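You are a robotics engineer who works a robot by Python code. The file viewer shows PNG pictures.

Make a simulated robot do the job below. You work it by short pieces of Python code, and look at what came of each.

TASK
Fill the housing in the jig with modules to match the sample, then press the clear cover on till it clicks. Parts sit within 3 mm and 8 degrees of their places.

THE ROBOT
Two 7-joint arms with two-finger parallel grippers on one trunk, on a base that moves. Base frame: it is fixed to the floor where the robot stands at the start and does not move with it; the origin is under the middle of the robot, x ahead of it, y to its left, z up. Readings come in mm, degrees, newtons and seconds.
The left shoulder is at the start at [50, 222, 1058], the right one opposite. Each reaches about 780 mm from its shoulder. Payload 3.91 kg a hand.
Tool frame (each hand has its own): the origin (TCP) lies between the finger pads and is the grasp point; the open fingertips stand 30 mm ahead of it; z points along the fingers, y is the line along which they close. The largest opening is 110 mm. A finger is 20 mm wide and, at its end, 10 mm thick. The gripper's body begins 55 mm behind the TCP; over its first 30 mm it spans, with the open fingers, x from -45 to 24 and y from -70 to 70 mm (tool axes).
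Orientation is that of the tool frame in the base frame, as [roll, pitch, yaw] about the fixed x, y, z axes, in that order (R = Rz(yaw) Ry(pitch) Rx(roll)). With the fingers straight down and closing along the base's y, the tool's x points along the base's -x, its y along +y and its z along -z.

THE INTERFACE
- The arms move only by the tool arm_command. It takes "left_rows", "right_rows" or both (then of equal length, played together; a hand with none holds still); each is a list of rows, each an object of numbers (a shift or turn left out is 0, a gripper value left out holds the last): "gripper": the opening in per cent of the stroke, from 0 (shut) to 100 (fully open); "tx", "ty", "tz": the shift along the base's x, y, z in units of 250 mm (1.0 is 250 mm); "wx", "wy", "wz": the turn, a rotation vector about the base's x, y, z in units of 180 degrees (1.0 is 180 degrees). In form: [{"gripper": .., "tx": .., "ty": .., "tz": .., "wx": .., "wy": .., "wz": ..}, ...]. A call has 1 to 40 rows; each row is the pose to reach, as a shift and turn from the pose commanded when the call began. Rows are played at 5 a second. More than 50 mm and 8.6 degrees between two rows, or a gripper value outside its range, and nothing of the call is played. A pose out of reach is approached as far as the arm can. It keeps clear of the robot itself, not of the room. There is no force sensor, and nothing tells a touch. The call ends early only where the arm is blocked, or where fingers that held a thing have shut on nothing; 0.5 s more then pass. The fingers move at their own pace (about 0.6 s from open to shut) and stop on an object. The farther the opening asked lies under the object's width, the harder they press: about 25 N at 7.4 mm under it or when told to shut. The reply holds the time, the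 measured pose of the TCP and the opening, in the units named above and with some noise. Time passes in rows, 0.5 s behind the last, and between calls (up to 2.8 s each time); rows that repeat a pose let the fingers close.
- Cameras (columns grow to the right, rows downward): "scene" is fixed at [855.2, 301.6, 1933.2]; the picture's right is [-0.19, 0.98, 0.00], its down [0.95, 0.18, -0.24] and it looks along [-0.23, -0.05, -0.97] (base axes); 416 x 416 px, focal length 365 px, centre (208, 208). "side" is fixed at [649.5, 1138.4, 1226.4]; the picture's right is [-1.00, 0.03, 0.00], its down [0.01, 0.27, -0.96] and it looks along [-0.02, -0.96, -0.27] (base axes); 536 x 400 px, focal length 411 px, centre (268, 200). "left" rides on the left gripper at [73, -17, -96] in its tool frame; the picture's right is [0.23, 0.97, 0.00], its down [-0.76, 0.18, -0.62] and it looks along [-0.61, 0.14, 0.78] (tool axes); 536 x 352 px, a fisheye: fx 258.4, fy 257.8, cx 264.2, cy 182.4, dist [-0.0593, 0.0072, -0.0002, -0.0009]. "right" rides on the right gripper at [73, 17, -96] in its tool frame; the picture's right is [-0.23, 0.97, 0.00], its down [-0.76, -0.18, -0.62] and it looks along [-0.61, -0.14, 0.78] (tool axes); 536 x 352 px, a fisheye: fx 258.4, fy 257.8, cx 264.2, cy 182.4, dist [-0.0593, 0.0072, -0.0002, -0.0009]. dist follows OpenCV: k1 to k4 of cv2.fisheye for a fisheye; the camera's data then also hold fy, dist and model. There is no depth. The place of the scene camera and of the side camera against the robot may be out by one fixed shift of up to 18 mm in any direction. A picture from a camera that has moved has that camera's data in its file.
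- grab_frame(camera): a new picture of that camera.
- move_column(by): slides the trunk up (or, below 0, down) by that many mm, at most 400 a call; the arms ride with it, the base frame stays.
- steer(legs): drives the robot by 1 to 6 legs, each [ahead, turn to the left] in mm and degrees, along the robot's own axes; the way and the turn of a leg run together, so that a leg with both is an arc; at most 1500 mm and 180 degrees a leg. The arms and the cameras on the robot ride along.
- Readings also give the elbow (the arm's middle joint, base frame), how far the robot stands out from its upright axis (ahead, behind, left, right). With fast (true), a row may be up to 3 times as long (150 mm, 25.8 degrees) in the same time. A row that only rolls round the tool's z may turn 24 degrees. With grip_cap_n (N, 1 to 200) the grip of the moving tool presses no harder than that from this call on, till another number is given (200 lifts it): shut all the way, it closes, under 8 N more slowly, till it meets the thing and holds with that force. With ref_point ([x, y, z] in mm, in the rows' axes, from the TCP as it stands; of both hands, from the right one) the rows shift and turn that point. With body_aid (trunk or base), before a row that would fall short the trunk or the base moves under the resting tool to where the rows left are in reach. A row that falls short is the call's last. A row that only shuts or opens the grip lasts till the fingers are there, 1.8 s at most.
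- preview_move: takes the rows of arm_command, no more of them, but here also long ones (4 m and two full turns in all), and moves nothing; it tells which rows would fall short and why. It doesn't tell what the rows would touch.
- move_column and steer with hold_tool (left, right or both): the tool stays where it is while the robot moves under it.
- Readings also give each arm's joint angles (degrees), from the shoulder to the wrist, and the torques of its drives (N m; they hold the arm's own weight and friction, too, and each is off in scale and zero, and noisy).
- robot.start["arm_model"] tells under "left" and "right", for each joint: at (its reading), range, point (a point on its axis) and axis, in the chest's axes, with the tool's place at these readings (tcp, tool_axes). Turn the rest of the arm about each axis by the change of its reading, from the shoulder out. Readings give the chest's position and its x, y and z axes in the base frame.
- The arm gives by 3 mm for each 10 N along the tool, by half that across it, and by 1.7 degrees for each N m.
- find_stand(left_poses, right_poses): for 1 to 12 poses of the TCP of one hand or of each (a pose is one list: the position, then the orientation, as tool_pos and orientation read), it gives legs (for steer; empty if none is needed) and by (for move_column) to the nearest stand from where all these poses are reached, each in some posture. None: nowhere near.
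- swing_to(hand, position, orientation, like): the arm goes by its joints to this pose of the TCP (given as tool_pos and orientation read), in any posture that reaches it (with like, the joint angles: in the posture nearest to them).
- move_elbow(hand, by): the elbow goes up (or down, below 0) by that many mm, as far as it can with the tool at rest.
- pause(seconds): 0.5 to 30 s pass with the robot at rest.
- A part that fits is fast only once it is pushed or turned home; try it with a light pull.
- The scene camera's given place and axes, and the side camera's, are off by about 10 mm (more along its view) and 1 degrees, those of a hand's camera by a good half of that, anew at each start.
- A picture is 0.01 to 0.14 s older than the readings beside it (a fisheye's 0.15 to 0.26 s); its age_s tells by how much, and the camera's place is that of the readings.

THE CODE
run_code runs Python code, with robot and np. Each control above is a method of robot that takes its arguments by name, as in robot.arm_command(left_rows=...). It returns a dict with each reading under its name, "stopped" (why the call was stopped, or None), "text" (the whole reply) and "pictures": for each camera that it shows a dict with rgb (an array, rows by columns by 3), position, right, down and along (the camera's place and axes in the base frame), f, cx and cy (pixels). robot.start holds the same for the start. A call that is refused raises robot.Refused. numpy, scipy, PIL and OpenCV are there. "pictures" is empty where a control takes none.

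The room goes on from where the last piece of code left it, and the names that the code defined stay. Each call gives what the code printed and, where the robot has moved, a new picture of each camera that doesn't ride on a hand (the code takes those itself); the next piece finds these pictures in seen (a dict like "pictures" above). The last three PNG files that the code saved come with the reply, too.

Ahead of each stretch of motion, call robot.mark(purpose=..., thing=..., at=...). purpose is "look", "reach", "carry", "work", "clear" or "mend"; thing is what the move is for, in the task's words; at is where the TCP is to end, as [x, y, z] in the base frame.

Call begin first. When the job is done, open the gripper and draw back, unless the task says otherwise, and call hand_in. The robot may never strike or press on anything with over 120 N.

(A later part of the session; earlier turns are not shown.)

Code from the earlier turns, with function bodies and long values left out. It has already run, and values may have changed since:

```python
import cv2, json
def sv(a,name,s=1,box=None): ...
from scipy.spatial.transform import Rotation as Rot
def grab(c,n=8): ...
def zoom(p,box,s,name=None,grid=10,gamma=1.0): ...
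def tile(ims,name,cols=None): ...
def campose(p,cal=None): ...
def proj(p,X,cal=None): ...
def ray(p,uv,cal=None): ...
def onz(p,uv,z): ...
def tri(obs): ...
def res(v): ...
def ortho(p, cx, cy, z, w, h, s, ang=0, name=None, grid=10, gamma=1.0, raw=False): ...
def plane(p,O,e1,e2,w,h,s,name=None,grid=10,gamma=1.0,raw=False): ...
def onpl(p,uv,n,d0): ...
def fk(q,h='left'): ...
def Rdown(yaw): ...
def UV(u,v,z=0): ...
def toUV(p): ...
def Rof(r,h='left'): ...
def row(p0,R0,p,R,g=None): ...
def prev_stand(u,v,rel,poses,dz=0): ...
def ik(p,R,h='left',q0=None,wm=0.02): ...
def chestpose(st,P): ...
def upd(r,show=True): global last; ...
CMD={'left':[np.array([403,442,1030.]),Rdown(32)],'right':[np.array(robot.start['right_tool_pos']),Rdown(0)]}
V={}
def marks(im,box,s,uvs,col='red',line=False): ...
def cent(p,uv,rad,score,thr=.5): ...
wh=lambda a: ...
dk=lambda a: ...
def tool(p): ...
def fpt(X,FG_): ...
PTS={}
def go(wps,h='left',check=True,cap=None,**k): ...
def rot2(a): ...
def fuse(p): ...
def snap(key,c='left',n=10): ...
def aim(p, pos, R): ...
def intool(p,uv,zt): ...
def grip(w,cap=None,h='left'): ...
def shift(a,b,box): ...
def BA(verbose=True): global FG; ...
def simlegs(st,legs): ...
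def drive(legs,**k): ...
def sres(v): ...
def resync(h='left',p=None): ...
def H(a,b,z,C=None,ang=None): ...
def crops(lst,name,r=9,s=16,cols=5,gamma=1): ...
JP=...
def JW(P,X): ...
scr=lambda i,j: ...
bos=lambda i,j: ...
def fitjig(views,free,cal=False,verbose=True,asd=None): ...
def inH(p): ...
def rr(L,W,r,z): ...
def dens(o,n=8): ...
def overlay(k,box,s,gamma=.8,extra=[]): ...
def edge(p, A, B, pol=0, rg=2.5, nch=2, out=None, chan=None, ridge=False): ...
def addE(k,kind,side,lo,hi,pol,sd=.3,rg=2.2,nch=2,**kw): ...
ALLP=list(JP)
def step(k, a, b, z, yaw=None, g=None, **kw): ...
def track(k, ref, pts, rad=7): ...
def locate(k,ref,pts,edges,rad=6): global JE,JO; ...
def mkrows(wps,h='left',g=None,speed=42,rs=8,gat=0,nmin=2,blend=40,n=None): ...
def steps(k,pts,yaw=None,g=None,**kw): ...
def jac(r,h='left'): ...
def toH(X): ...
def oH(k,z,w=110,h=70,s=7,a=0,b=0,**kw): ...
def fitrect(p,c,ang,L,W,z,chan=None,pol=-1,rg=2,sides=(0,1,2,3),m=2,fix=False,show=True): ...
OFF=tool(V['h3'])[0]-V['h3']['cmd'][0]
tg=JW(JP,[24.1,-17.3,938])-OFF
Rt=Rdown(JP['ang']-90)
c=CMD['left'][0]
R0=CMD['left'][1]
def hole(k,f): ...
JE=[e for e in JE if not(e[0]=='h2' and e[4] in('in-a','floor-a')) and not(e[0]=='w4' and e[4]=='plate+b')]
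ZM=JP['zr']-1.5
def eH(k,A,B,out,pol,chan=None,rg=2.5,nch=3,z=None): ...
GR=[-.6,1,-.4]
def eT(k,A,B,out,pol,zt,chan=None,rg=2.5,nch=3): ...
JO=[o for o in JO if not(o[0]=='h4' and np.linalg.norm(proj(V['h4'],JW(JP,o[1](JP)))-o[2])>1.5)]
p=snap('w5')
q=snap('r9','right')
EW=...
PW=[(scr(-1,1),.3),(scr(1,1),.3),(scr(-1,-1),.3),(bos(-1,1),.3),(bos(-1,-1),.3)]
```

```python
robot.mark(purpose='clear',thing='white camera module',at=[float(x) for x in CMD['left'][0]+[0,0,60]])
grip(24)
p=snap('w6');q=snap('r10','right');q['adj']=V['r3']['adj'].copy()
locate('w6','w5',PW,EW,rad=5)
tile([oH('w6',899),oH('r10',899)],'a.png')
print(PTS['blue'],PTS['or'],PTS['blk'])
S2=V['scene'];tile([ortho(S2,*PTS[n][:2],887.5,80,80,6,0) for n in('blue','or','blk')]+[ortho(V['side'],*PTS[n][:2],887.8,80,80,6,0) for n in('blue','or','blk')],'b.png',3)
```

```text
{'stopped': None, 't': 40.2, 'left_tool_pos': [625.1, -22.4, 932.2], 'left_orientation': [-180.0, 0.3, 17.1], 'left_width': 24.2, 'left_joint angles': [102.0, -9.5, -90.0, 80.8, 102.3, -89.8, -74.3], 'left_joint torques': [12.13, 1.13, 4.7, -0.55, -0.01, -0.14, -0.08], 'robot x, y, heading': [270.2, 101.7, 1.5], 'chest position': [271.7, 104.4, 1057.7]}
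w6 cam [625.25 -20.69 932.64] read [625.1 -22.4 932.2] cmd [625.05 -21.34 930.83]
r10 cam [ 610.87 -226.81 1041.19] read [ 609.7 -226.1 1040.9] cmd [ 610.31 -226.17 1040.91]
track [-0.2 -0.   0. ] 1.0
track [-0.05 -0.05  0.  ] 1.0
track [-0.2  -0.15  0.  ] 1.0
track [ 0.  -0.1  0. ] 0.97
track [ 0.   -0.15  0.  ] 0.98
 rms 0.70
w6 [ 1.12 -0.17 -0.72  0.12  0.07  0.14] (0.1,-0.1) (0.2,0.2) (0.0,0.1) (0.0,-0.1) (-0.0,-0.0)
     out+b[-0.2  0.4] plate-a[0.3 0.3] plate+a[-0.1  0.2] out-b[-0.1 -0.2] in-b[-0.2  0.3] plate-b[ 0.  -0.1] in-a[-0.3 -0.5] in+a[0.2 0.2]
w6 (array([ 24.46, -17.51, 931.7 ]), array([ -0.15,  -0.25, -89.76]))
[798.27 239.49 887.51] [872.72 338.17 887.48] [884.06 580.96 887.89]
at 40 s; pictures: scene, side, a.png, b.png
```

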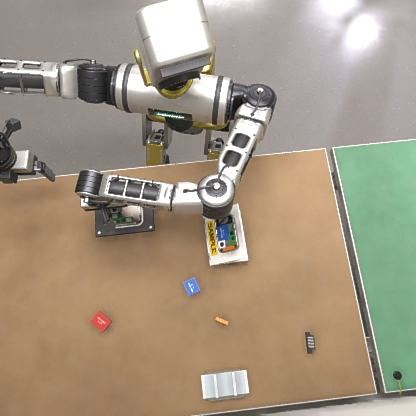

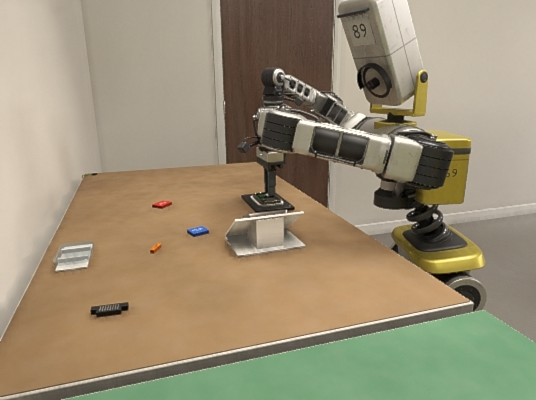

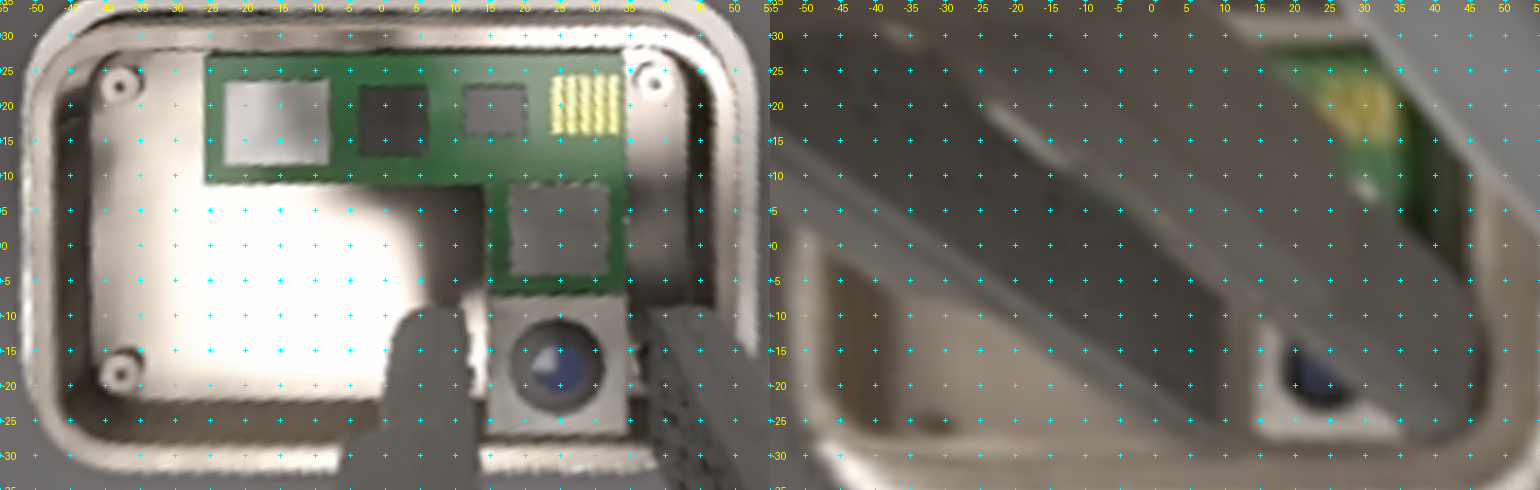

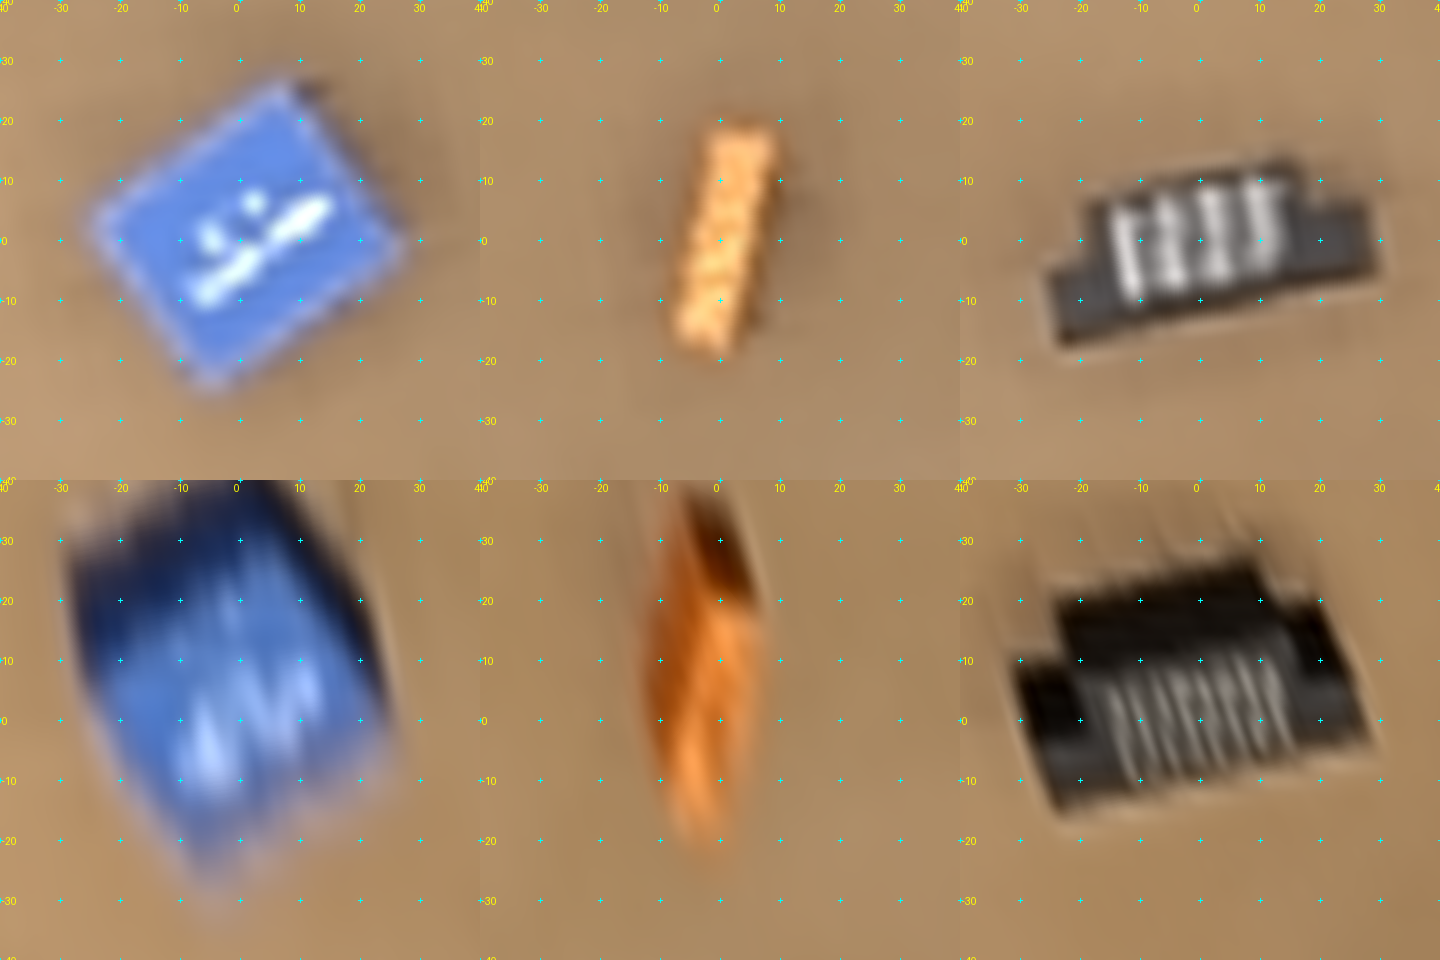

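```python
c=CMD['left'][0];R0=CMD['left'][1];cp=PTS['or']
print(robot.preview_move(left_rows=mkrows([([c[0],c[1],1000],R0),([800,190,1010],Rdown(-125)),([cp[0],cp[1],990],Rdown(-100)),([cp[0],cp[1],912],Rdown(-100))]))['text'])
robot.mark(purpose='reach',thing='orange connector module',at=[float(cp[0]),float(cp[1]),914])
r=go([([c[0],c[1],985],R0),([810,190,990],Rdown(-125)),([cp[0],cp[1],975],Rdown(-100)),([cp[0],cp[1],937],Rdown(-100))],g=22,gat=.5,blend=35)
if r:
    p=snap('o1');V['so1']=grab('side',4)
    tile([zoom(p,(200,70,340,190),6),zoom(V['so1'],(125,215,185,265),14,grid=5)],'a.png');ortho(p,cp[0],cp[1],887.2,60,30,16,80,'b.png',grid=5)
```

```text
every row is in reach
{'stopped': None, 't': 43.7, 'left_tool_pos': [873.2, 337.8, 938.2], 'left_orientation': [180.0, 0.1, 79.7], 'left_width': 21.2, 'left_joint angles': [99.4, 19.6, -96.4, 40.9, 98.4, -94.5, -80.5], 'left_joint torques': [16.72, -0.51, 3.35, -0.02, -0.02, -0.17, -0.1], 'robot x, y, heading': [270.2, 101.7, 1.5], 'chest position': [271.7, 104.3, 1057.7]}
o1 cam [872.86 338.26 938.65] read [873.2 337.8 938.2] cmd [872.72 338.17 937.  ]
at 44 s; pictures: scene, side, a.png, b.png
```

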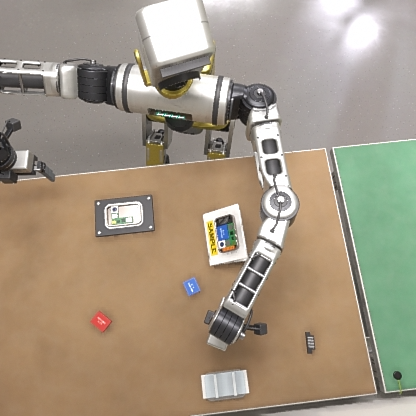

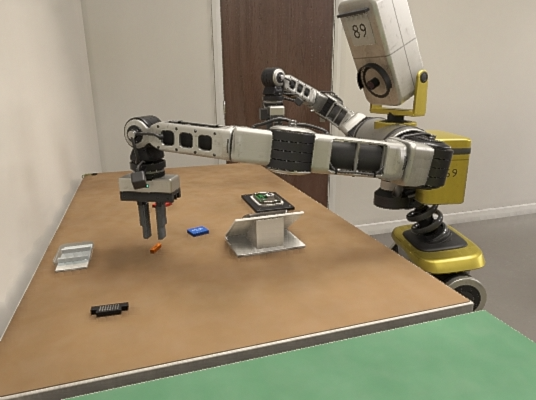

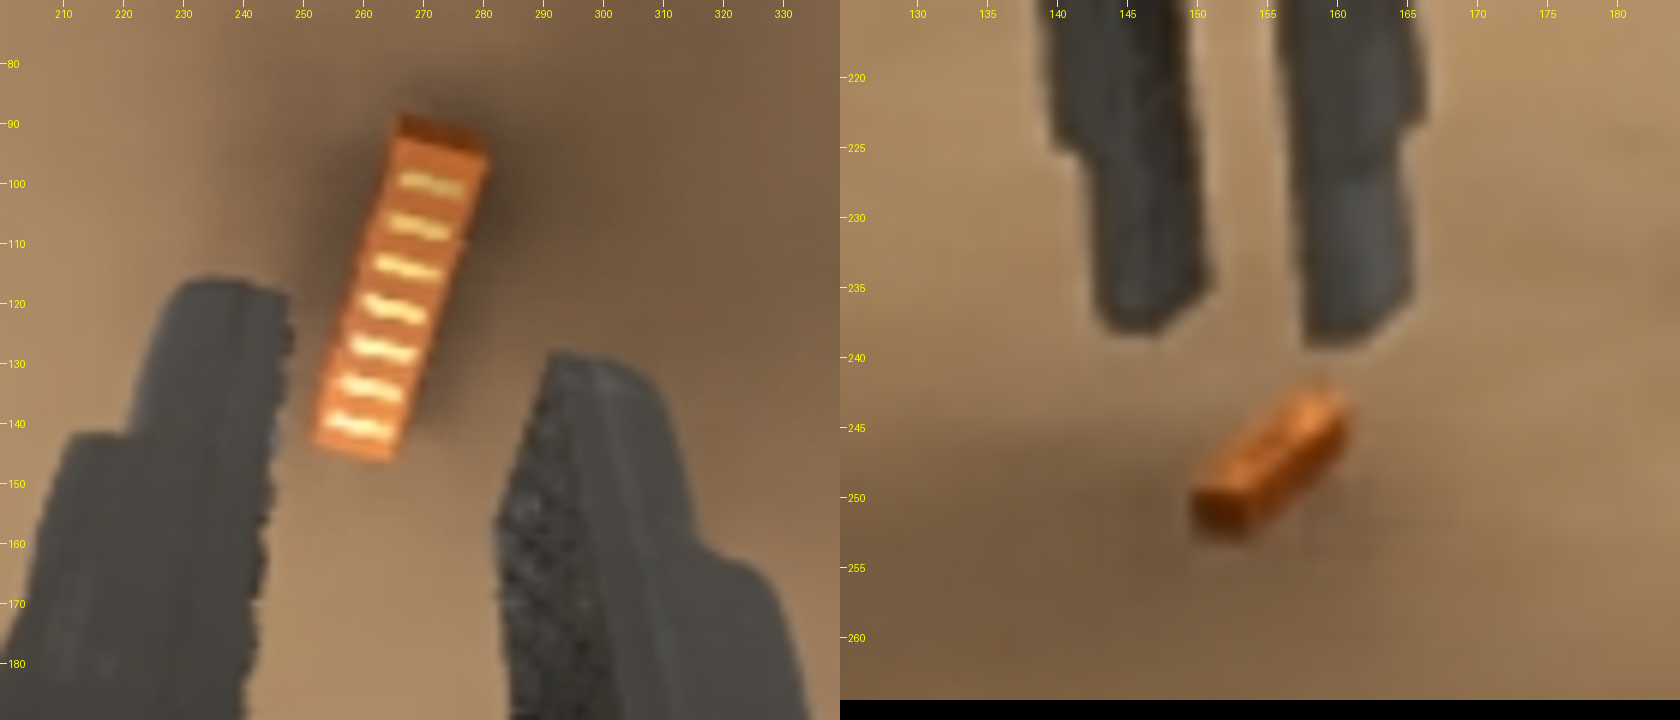

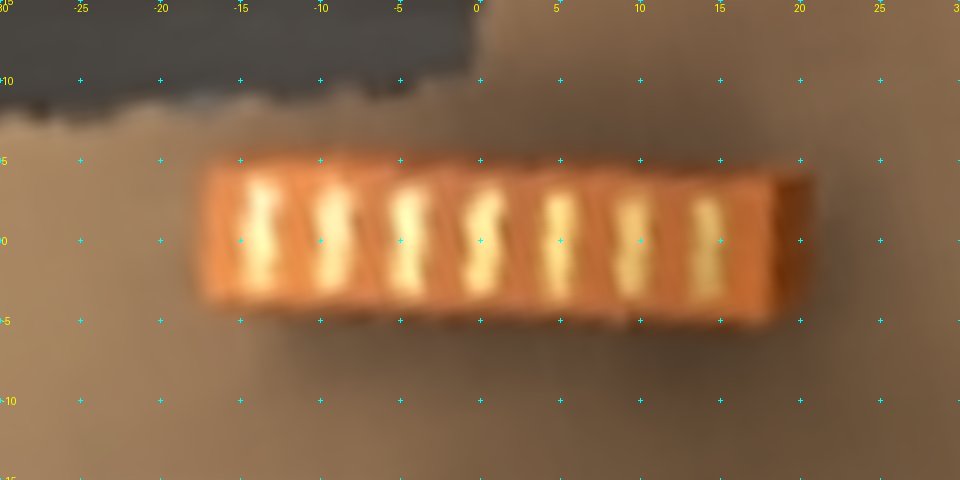

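```python
p=V['o1'];t,R=tool(p)
x=fitrect(p,cp[:2],78.2,35.8,9.3,887.2,chan=[1,0,-.5],m=1.5)
n=R[:,0];a=onpl(V['side'],(153,239),n,t@n+9.6);b=onpl(V['side'],(151.6,249.6),n,np.r_[x[:2],887]@n+x[3]/2);print(a[2]-b[2],t[2]-30-887.2)
dz=((a[2]-b[2])+(t[2]-30-887.2))/2+3.4
tg=aim(p,[x[0],x[1],t[2]-dz],Rdown(x[2]-180));print(tg[0])
go([tg],speed=14,g=17)
grip(0,cap=5)
p=snap('o2');V['so2']=grab('side',4);t,R=tool(p)
x3=fitrect(p,t[:2],x[2],35.8,9.3,t[2]-26.6,chan=[1,0,-.5],m=1.5,rg=3);print(R.T@(np.r_[x3[:2],t[2]]-t))
tile([zoom(p,(215,90,325,190),7),zoom(V['so2'],(125,215,185,265),14,grid=5)],'a.png')
```

```text
rect [872.78 338.65  77.85  35.54   9.06] rms 0.04
20.053867600647663 21.22502929973041
[872.48 338.79 912.96]
{'stopped': None, 't': 45.0, 'left_tool_pos': [872.8, 339.4, 914.7], 'left_orientation': [-179.8, 0.1, 78.0], 'left_width': 18.3, 'left_joint angles': [96.9, 20.4, -96.2, 42.6, 97.3, -92.3, -81.6], 'left_joint torques': [16.53, -0.18, 3.39, 0.32, -0.04, -0.08, -0.04], 'robot x, y, heading': [270.2, 101.7, 1.5], 'chest position': [271.7, 104.4, 1057.7]}
{'stopped': None, 't': 46.4, 'left_tool_pos': [872.8, 339.5, 914.6], 'left_orientation': [-179.8, 0.1, 78.0], 'left_width': 8.6, 'left_joint angles': [96.9, 20.5, -96.2, 42.6, 97.3, -92.3, -81.6], 'left_joint torques': [16.76, -0.77, 3.34, 0.05, 0.0, -0.15, -0.08], 'robot x, y, heading': [270.2, 101.7, 1.5], 'chest position': [271.7, 104.4, 1057.7]}
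o2 cam [872.24 337.37 913.18] read [872.8 339.5 914.6] cmd [872.48 338.79 912.96]
rect [873.39 338.59  81.57  33.89   7.  ] rms 0.84
[ 0.33  0.82 -0.  ]
at 46 s; pictures: scene, side, a.png
```

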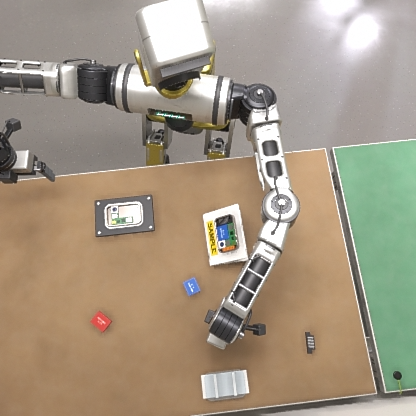

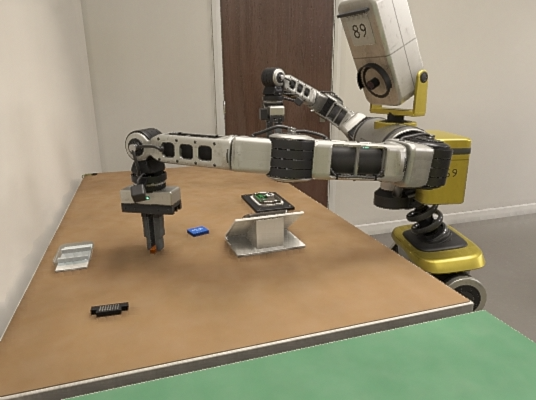

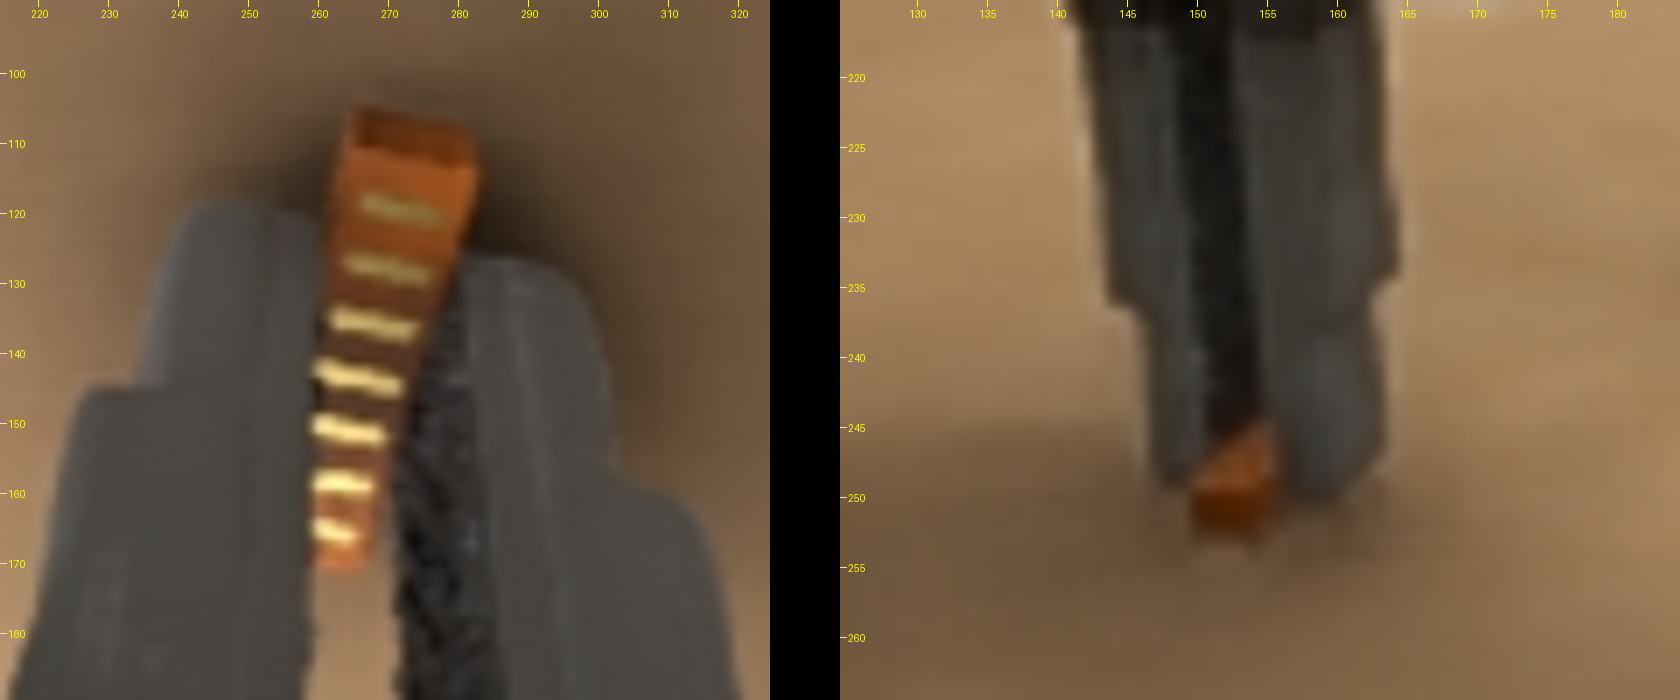

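```python
print(intool(V['o2'],[(273,111.3),(263,171.3),(263.5,109.3),(283,113.6),(266.8,171)],26.6))
OFF=tool(V['w5'])[0]-V['w5']['cmd'][0];print(OFF)
tg=JW(JP,[41,0,938])-OFF;Rt=Rdown(JP['ang']-90.15)
c=CMD['left'][0];R0=CMD['left'][1]
robot.mark(purpose='carry',thing='orange connector module',at=[float(tg[0]),float(tg[1]),931])
go([([c[0],c[1],980],R0),([tg[0],tg[1],985],Rt),(tg,Rt)],blend=35)
p=snap('o3');q=snap('r11','right')
EO=[('out','+b',-30,35,-1),('plate','-a',-10,50,1),('plate','+a',5,50,1),('out','-b',-36,-12,-1),('in','-b',-36,-12,1),('in','-a',-18,18,1)]
PO=[(scr(-1,1),.3),(scr(1,1),.3),(bos(-1,1),.4)]
locate('o3','w6',PO,EO,rad=5)
overlay('o3',(70,20,390,200),5).save('a.png');oH('o3',899,s=10).save('b.png')
```

```text
[[ 17.69  -0.46  26.6 ]
 [-18.64   2.97  26.6 ]
 [ 17.67  -5.15  26.6 ]
 [ 17.66   4.56  26.6 ]
 [-17.95   4.98  26.6 ]]
[ 1.23 -0.6   0.81]
{'stopped': None, 't': 49.9, 'left_tool_pos': [646.3, -31.5, 938.2], 'left_orientation': [-179.9, -0.1, 17.1], 'left_width': 8.6, 'left_joint angles': [101.7, -12.3, -89.3, 73.4, 101.3, -91.7, -78.7], 'left_joint torques': [11.74, 1.92, 4.68, -0.75, -0.1, -0.07, -0.12], 'robot x, y, heading': [270.2, 101.7, 1.5], 'chest position': [271.7, 104.4, 1057.8]}
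o3 cam [645.11 -32.25 938.02] read [646.3 -31.5 938.2] cmd [646.61 -31.8  937.19]
r11 cam [ 610.98 -226.81 1041.2 ] read [ 609.8 -226.1 1040.9] cmd [ 610.31 -226.17 1040.91]
track [0.6 0.2 0. ] 0.97
track [0.15 0.2  0.  ] 0.96
track [0.4 0.1 0. ] 0.92
 rms 0.85
o3 [ 0.88  0.09 -0.32  0.11  0.07  0.12] (-0.0,0.0) (0.0,-0.1) (0.1,-0.3)
     out+b[ 0.8 -0.4] plate-a[0.2 0.1] plate+a[0.1 0.2] out-b[ 0.1 -0. ] in-b[-0.2 -0.2] in-a[-0.  -0.6]
o3 (array([ 39.99,  -1.04, 937.81]), array([ -0.16,   0.04, -89.84]))
at 50 s; pictures: scene, side, a.png, b.png
```

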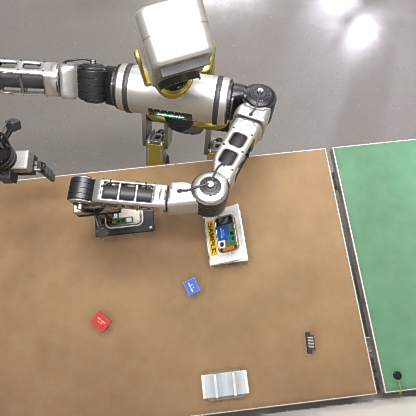

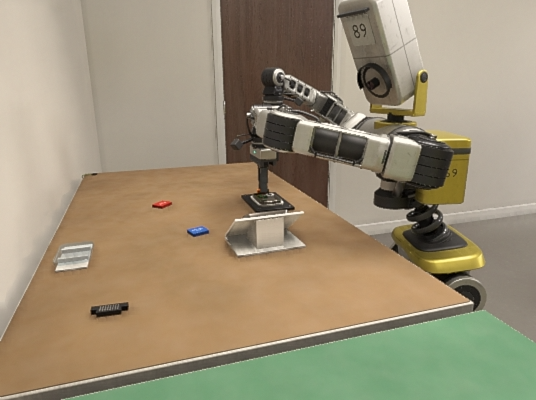

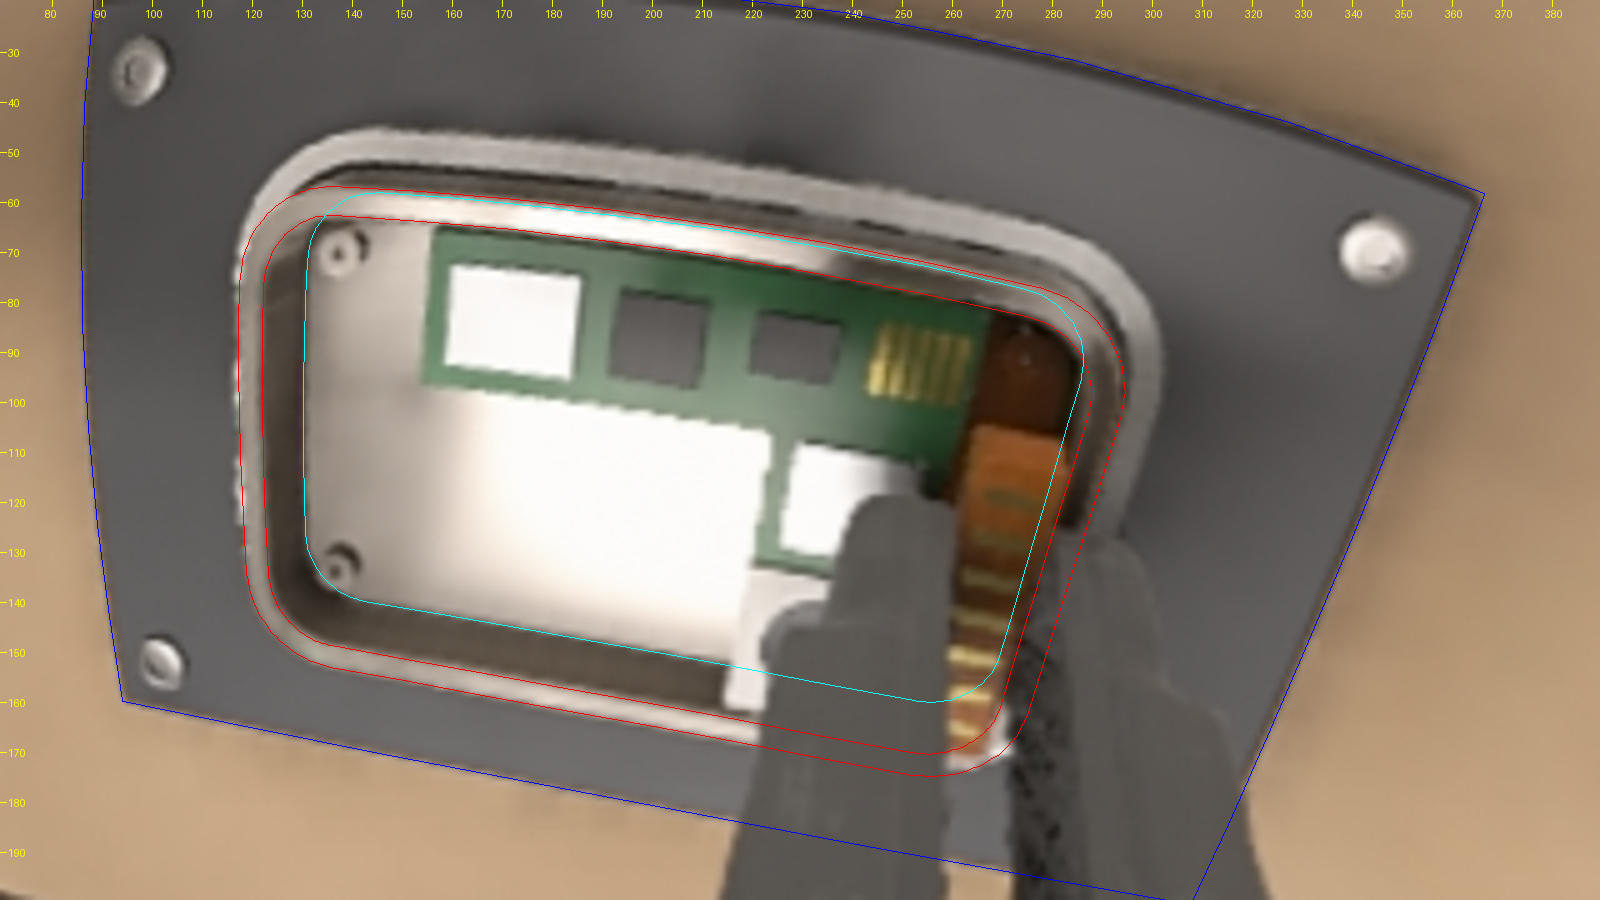

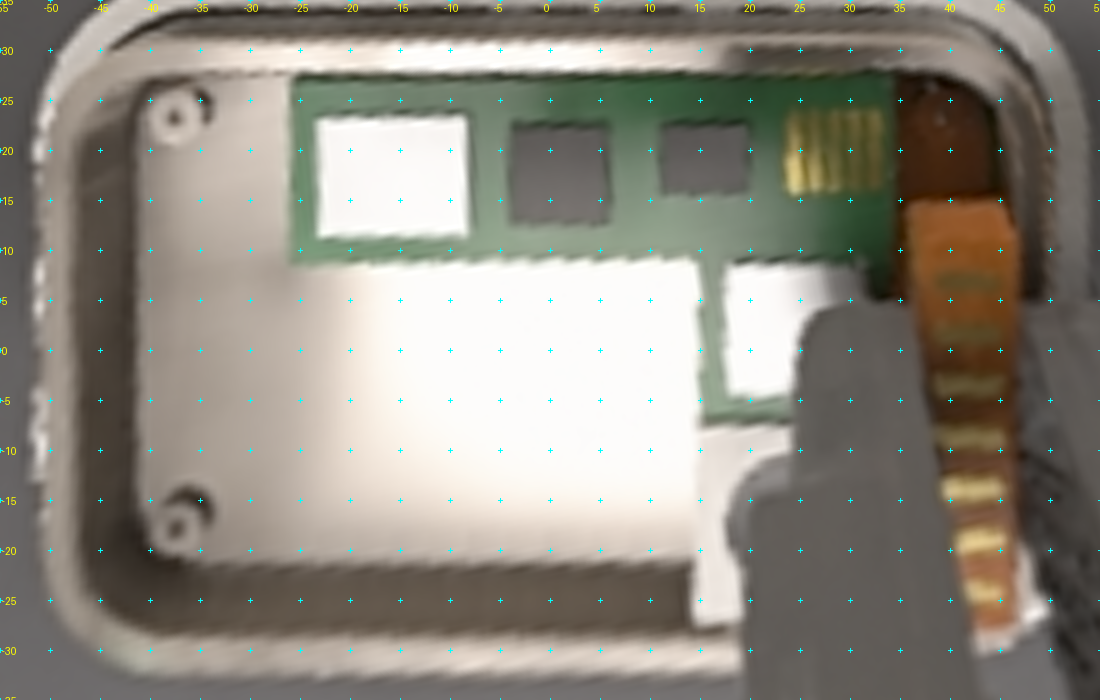

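```python
steps('o3',[(41,.25,935.8),(41,.25,932.1)],speed=4)
p=snap('o4');q=snap('r12','right')
locate('o4','o3',PO+[(scr(-1,-1),.3),(bos(-1,-1),.4)],EO[1:],rad=5)
overlay('o4',(200,60,340,190),8,gamma=.55).save('a.png');zoom(q,(415,85,495,145),10,'b.png',gamma=.7)
```

```text
{'stopped': None, 't': 51.2, 'left_tool_pos': [648.7, -32.9, 930.7], 'left_orientation': [-179.9, -0.1, 17.1], 'left_width': 8.6, 'left_joint angles': [101.1, -12.6, -89.7, 72.8, 100.9, -91.3, -79.1], 'left_joint torques': [12.36, 1.4, 4.71, -0.38, 0.0, -0.18, -0.08], 'robot x, y, heading': [270.2, 101.7, 1.5], 'chest position': [271.7, 104.4, 1057.8]}
o4 cam [646.66 -33.51 933.01] read [648.7 -32.9 930.7] cmd [648.13 -32.38 931.49]
r12 cam [ 610.97 -226.8  1041.19] read [ 609.8 -226.1 1040.9] cmd [ 610.31 -226.17 1040.91]
track [ 0.55 -0.05  0.  ] 0.98
track [-0.35 -0.1   0.  ] 0.99
track [0.6  0.15 0.  ] 0.92
track [0.4  0.45 0.  ] 0.99
track [0.4  0.55 0.  ] 0.89
 rms 0.62
o4 [1.01 0.36 0.61 0.02 0.08 0.18] (0.1,-0.3) (0.0,-0.1) (-0.2,-0.2) (0.1,-0.2) (0.0,0.0)
     plate-a[0.  0.1] plate+a[0.1 0.1] out-b[-0.  -0.1] in-b[-0.4 -0.3] in-a[ 0.1 -0.5]
o4 (array([ 41.84,   0.62, 932.54]), array([ -0.12,  -0.05, -89.78]))
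at 51 s; pictures: scene, side, a.png, b.png
```

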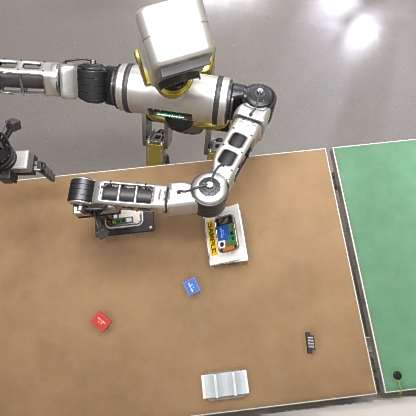

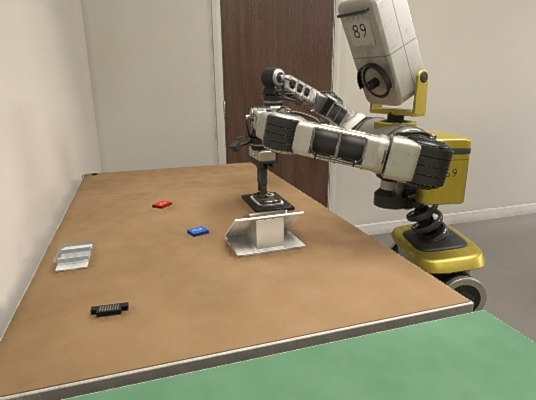

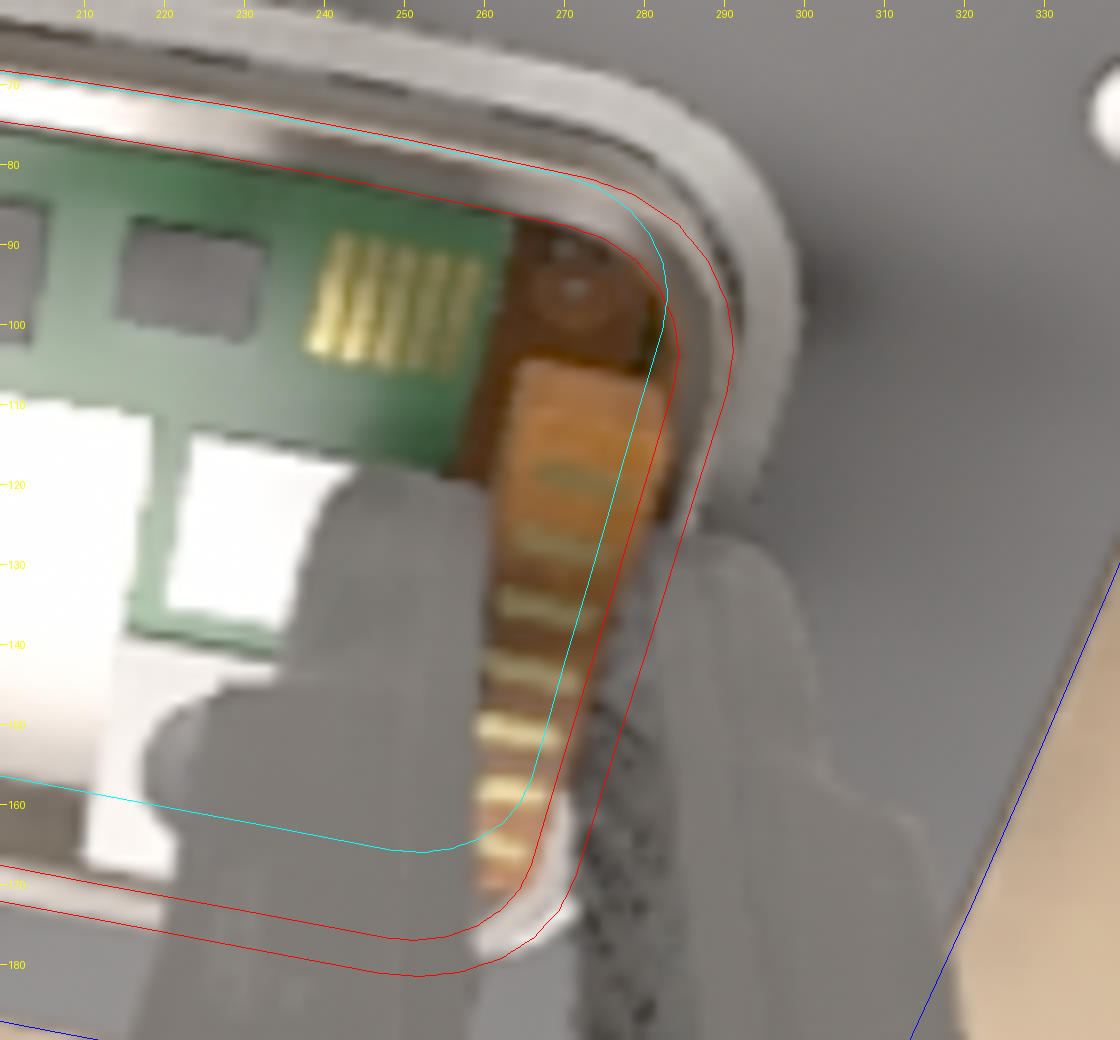

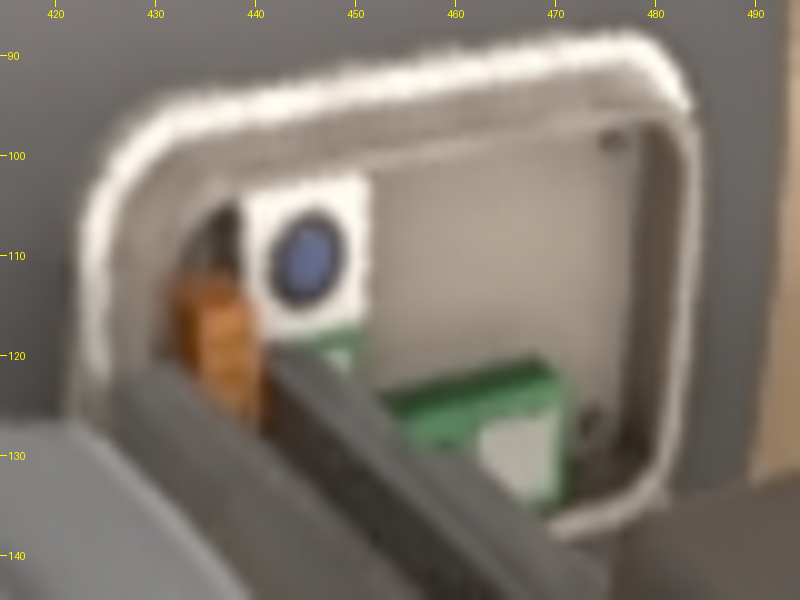

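```python
robot.mark(purpose='clear',thing='orange connector module',at=[float(x) for x in CMD['left'][0]+[0,0,50]])
grip(15)
p=snap('o5');q=snap('r13','right');q['adj']=V['r3']['adj'].copy()
locate('o5','o4',PO+[(scr(-1,-1),.3),(bos(-1,-1),.4)],EO[1:],rad=5)
tile([oH('o5',899,gamma=.6),oH('r13',899,gamma=.6)],'a.png')
xb=fitrect(V['c2'],PTS['blue'][:2],36,40,35.8,887.2,chan=[-.5,0,1],rg=3)
tile([ortho(V[k],*xb[:2],887.2,60,60,8,xb[2]) for k in('c2','w1')],'b.png')
```

```text
{'stopped': None, 't': 51.8, 'left_tool_pos': [648.7, -32.9, 930.8], 'left_orientation': [-179.9, -0.1, 17.1], 'left_width': 14.6, 'left_joint angles': [101.1, -12.6, -89.7, 72.8, 100.9, -91.3, -79.1], 'left_joint torques': [12.22, 1.4, 4.75, -0.42, 0.0, -0.15, -0.08], 'robot x, y, heading': [270.2, 101.7, 1.5], 'chest position': [271.7, 104.4, 1057.8]}
o5 cam [646.66 -33.51 933.01] read [648.7 -32.9 930.8] cmd [648.13 -32.38 931.49]
r13 cam [ 610.97 -226.82 1041.19] read [ 609.8 -226.1 1040.9] cmd [ 610.31 -226.17 1040.91]
track [0.1 0.1 0. ] 1.0
track [0.1 0.1 0. ] 1.0
track [0.05 0.1  0.  ] 1.0
track [0.1 0.1 0. ] 1.0
track [0.1 0.1 0. ] 1.0
 rms 0.60
o5 [0.84 0.32 0.56 0.05 0.09 0.18] (-0.0,-0.1) (0.0,-0.1) (0.0,-0.1) (-0.0,-0.1) (-0.0,-0.1)
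     plate-a[-0.   0.1] plate+a[0.  0.1] out-b[ 0.2 -0.1] in-b[-0.3 -0.3] in-a[ 0.2 -0.6]
o5 (array([ 41.77,   0.45, 932.54]), array([ -0.15,  -0.05, -89.78]))
rect [798.85 238.87  35.83  40.63  35.67] rms 0.17
at 52 s; pictures: scene, side, a.png, b.png
```

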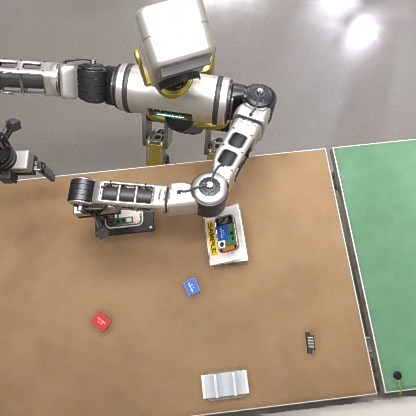

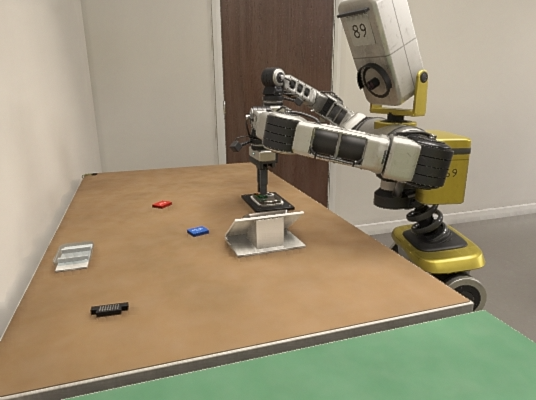

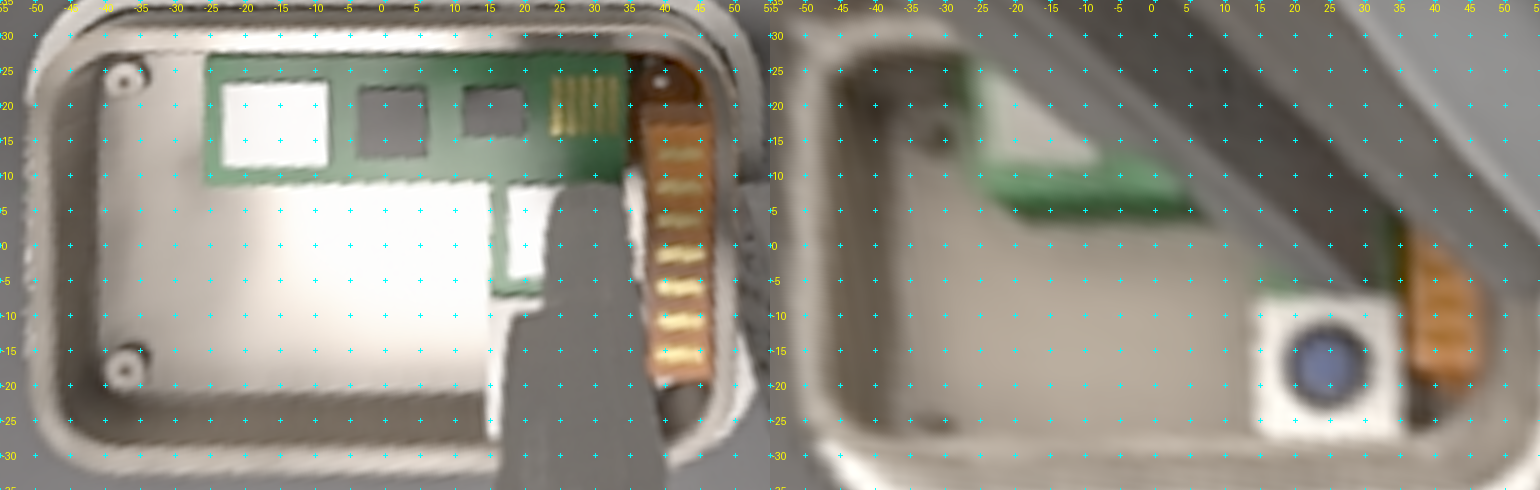

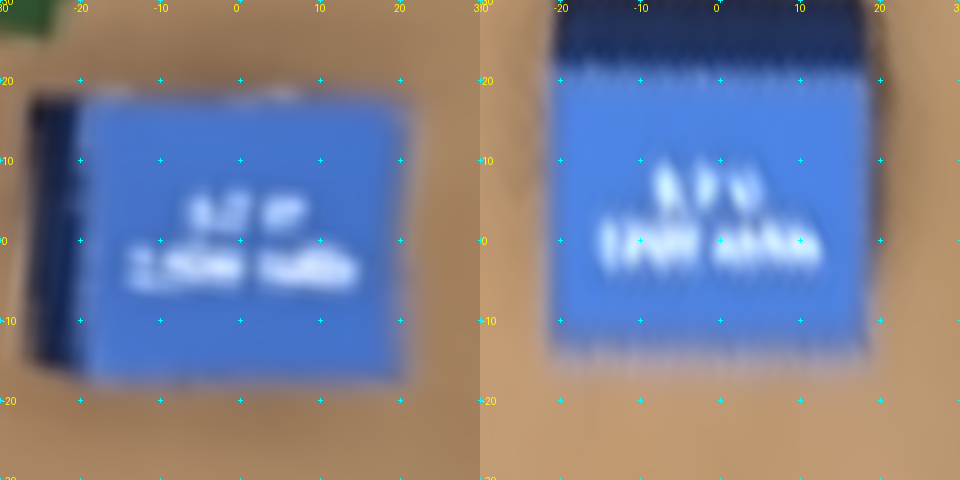

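```python
c=CMD['left'][0];R0=CMD['left'][1];cp=xb[:2]
robot.mark(purpose='reach',thing='blue battery module',at=[float(cp[0]),float(cp[1]),914])
r=go([([c[0],c[1],965],R0),([cp[0],cp[1],965],Rdown(-54.2)),([cp[0],cp[1],935],Rdown(-54.2))],g=52,gat=.3,blend=25)
if r:
    p=snap('b1');V['sb1']=grab('side',4);q=snap('r14','right');q['adj']=V['r3']['adj'].copy()
    tile([zoom(p,(190,70,350,190),6),zoom(V['sb1'],(165,200,225,250),14,grid=5)],'a.png');oH('r14',899).save('b.png')
    x=fitrect(p,cp[:2],35.8,40,35.6,887.2,chan=[-.5,0,1],rg=3)
```

```text
{'stopped': None, 't': 56.0, 'left_tool_pos': [799.4, 238.8, 936.4], 'left_orientation': [-179.8, -0.2, 125.9], 'left_width': 51.7, 'left_joint angles': [103.4, 22.9, -99.0, 71.6, 103.1, -90.6, -7.8], 'left_joint torques': [14.64, -0.14, 4.59, -0.27, -0.06, -0.09, -0.09], 'robot x, y, heading': [270.2, 101.7, 1.5], 'chest position': [271.7, 104.3, 1057.2]}
b1 cam [799.79 236.11 935.61] read [799.4 238.8 936.4] cmd [798.85 238.87 935.  ]
r14 cam [ 610.96 -226.8  1041.08] read [ 609.8 -226.1 1040.9] cmd [ 610.31 -226.17 1040.91]
rect [799.11 239.81  35.36  40.26  35.14] rms 0.03
at 56 s; pictures: scene, side, a.png, b.png
```

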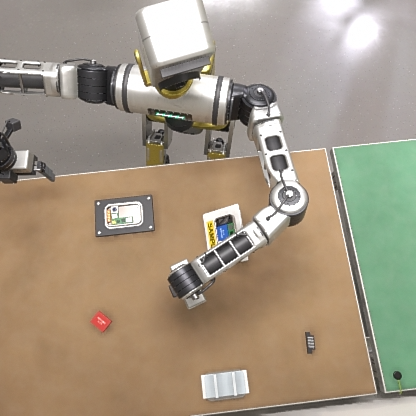

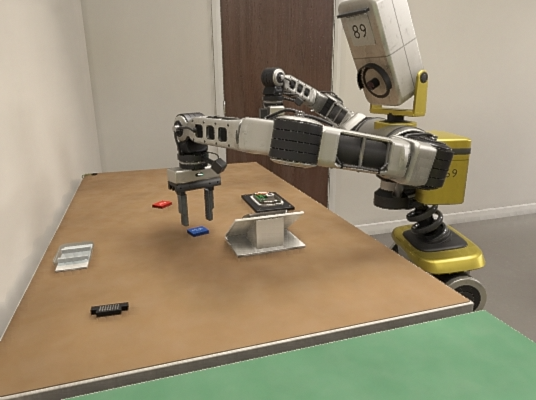

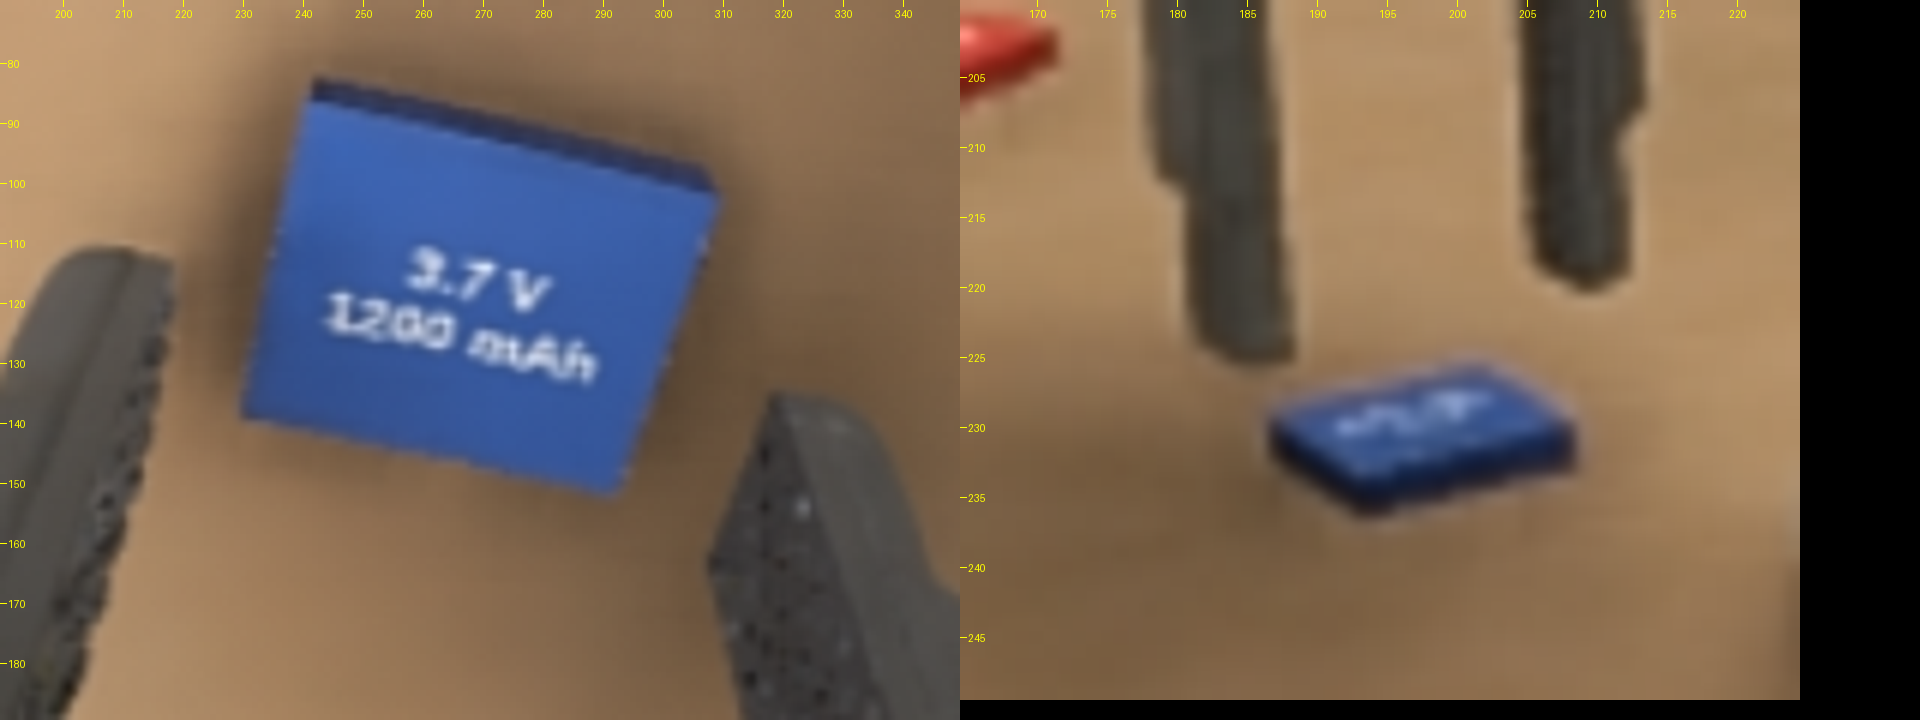

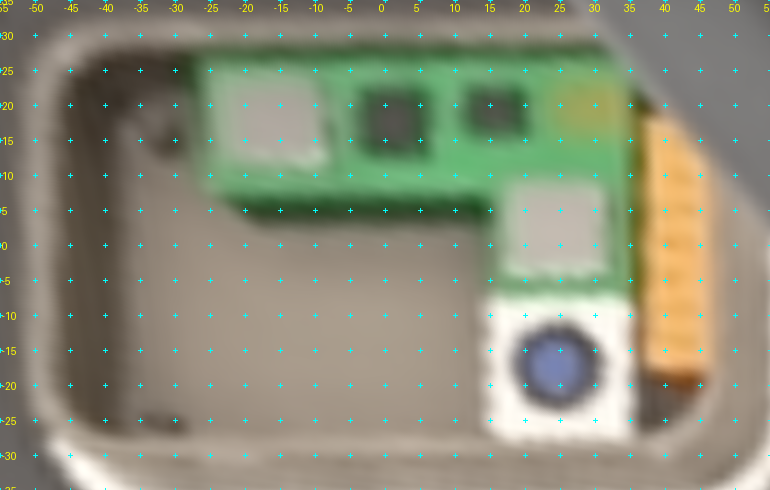

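```python
p=V['b1'];t,R=tool(p)
tg=aim(p,[x[0],x[1],914.3],Rdown(x[2]-90));print(tg[0])
go([tg],speed=14,g=47.5)
grip(0,cap=7)
p=snap('b2');V['sb2']=grab('side',4);t,R=tool(p)
BL=[-.5,0,1]
x3=fitrect(p,t[:2],x[2],40.3,35.1,t[2]-27,chan=BL,rg=2);print(R.T@(np.r_[x3[:2],t[2]]-t),Rot.from_matrix(R@Rdown(0).T).as_euler('xyz',degrees=True))
tile([zoom(p,(190,80,350,195),6),zoom(V['sb2'],(165,200,225,250),14,grid=5)],'a.png')
```

```text
[798.36 241.23 913.3 ]
{'stopped': None, 't': 57.2, 'left_tool_pos': [797.9, 239.9, 914.9], 'left_orientation': [-179.8, -0.2, 125.3], 'left_width': 47.9, 'left_joint angles': [101.2, 23.7, -99.5, 72.9, 101.4, -88.6, -8.0], 'left_joint torques': [15.01, -0.19, 4.72, -0.44, 0.05, -0.15, -0.08], 'robot x, y, heading': [270.2, 101.7, 1.5], 'chest position': [271.7, 104.4, 1057.2]}
{'stopped': None, 't': 58.2, 'left_tool_pos': [797.8, 240.0, 915.0], 'left_orientation': [-179.7, 0.2, 125.3], 'left_width': 40.0, 'left_joint angles': [101.1, 24.0, -99.3, 73.1, 101.4, -88.4, -8.0], 'left_joint torques': [15.19, -1.0, 4.75, -0.87, -0.01, -0.22, -0.06], 'robot x, y, heading': [270.2, 101.7, 1.5], 'chest position': [271.7, 104.3, 1057.2]}
b2 cam [798.54 240.27 914.  ] read [797.8 240.  915. ] cmd [798.36 241.23 913.3 ]
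rect [799.15 239.25  35.23  40.2   35.53] rms 0.24
[-1.29  0.29  0.  ] [ -0.2   -0.12 -54.64]
at 58 s; pictures: scene, side, a.png
```

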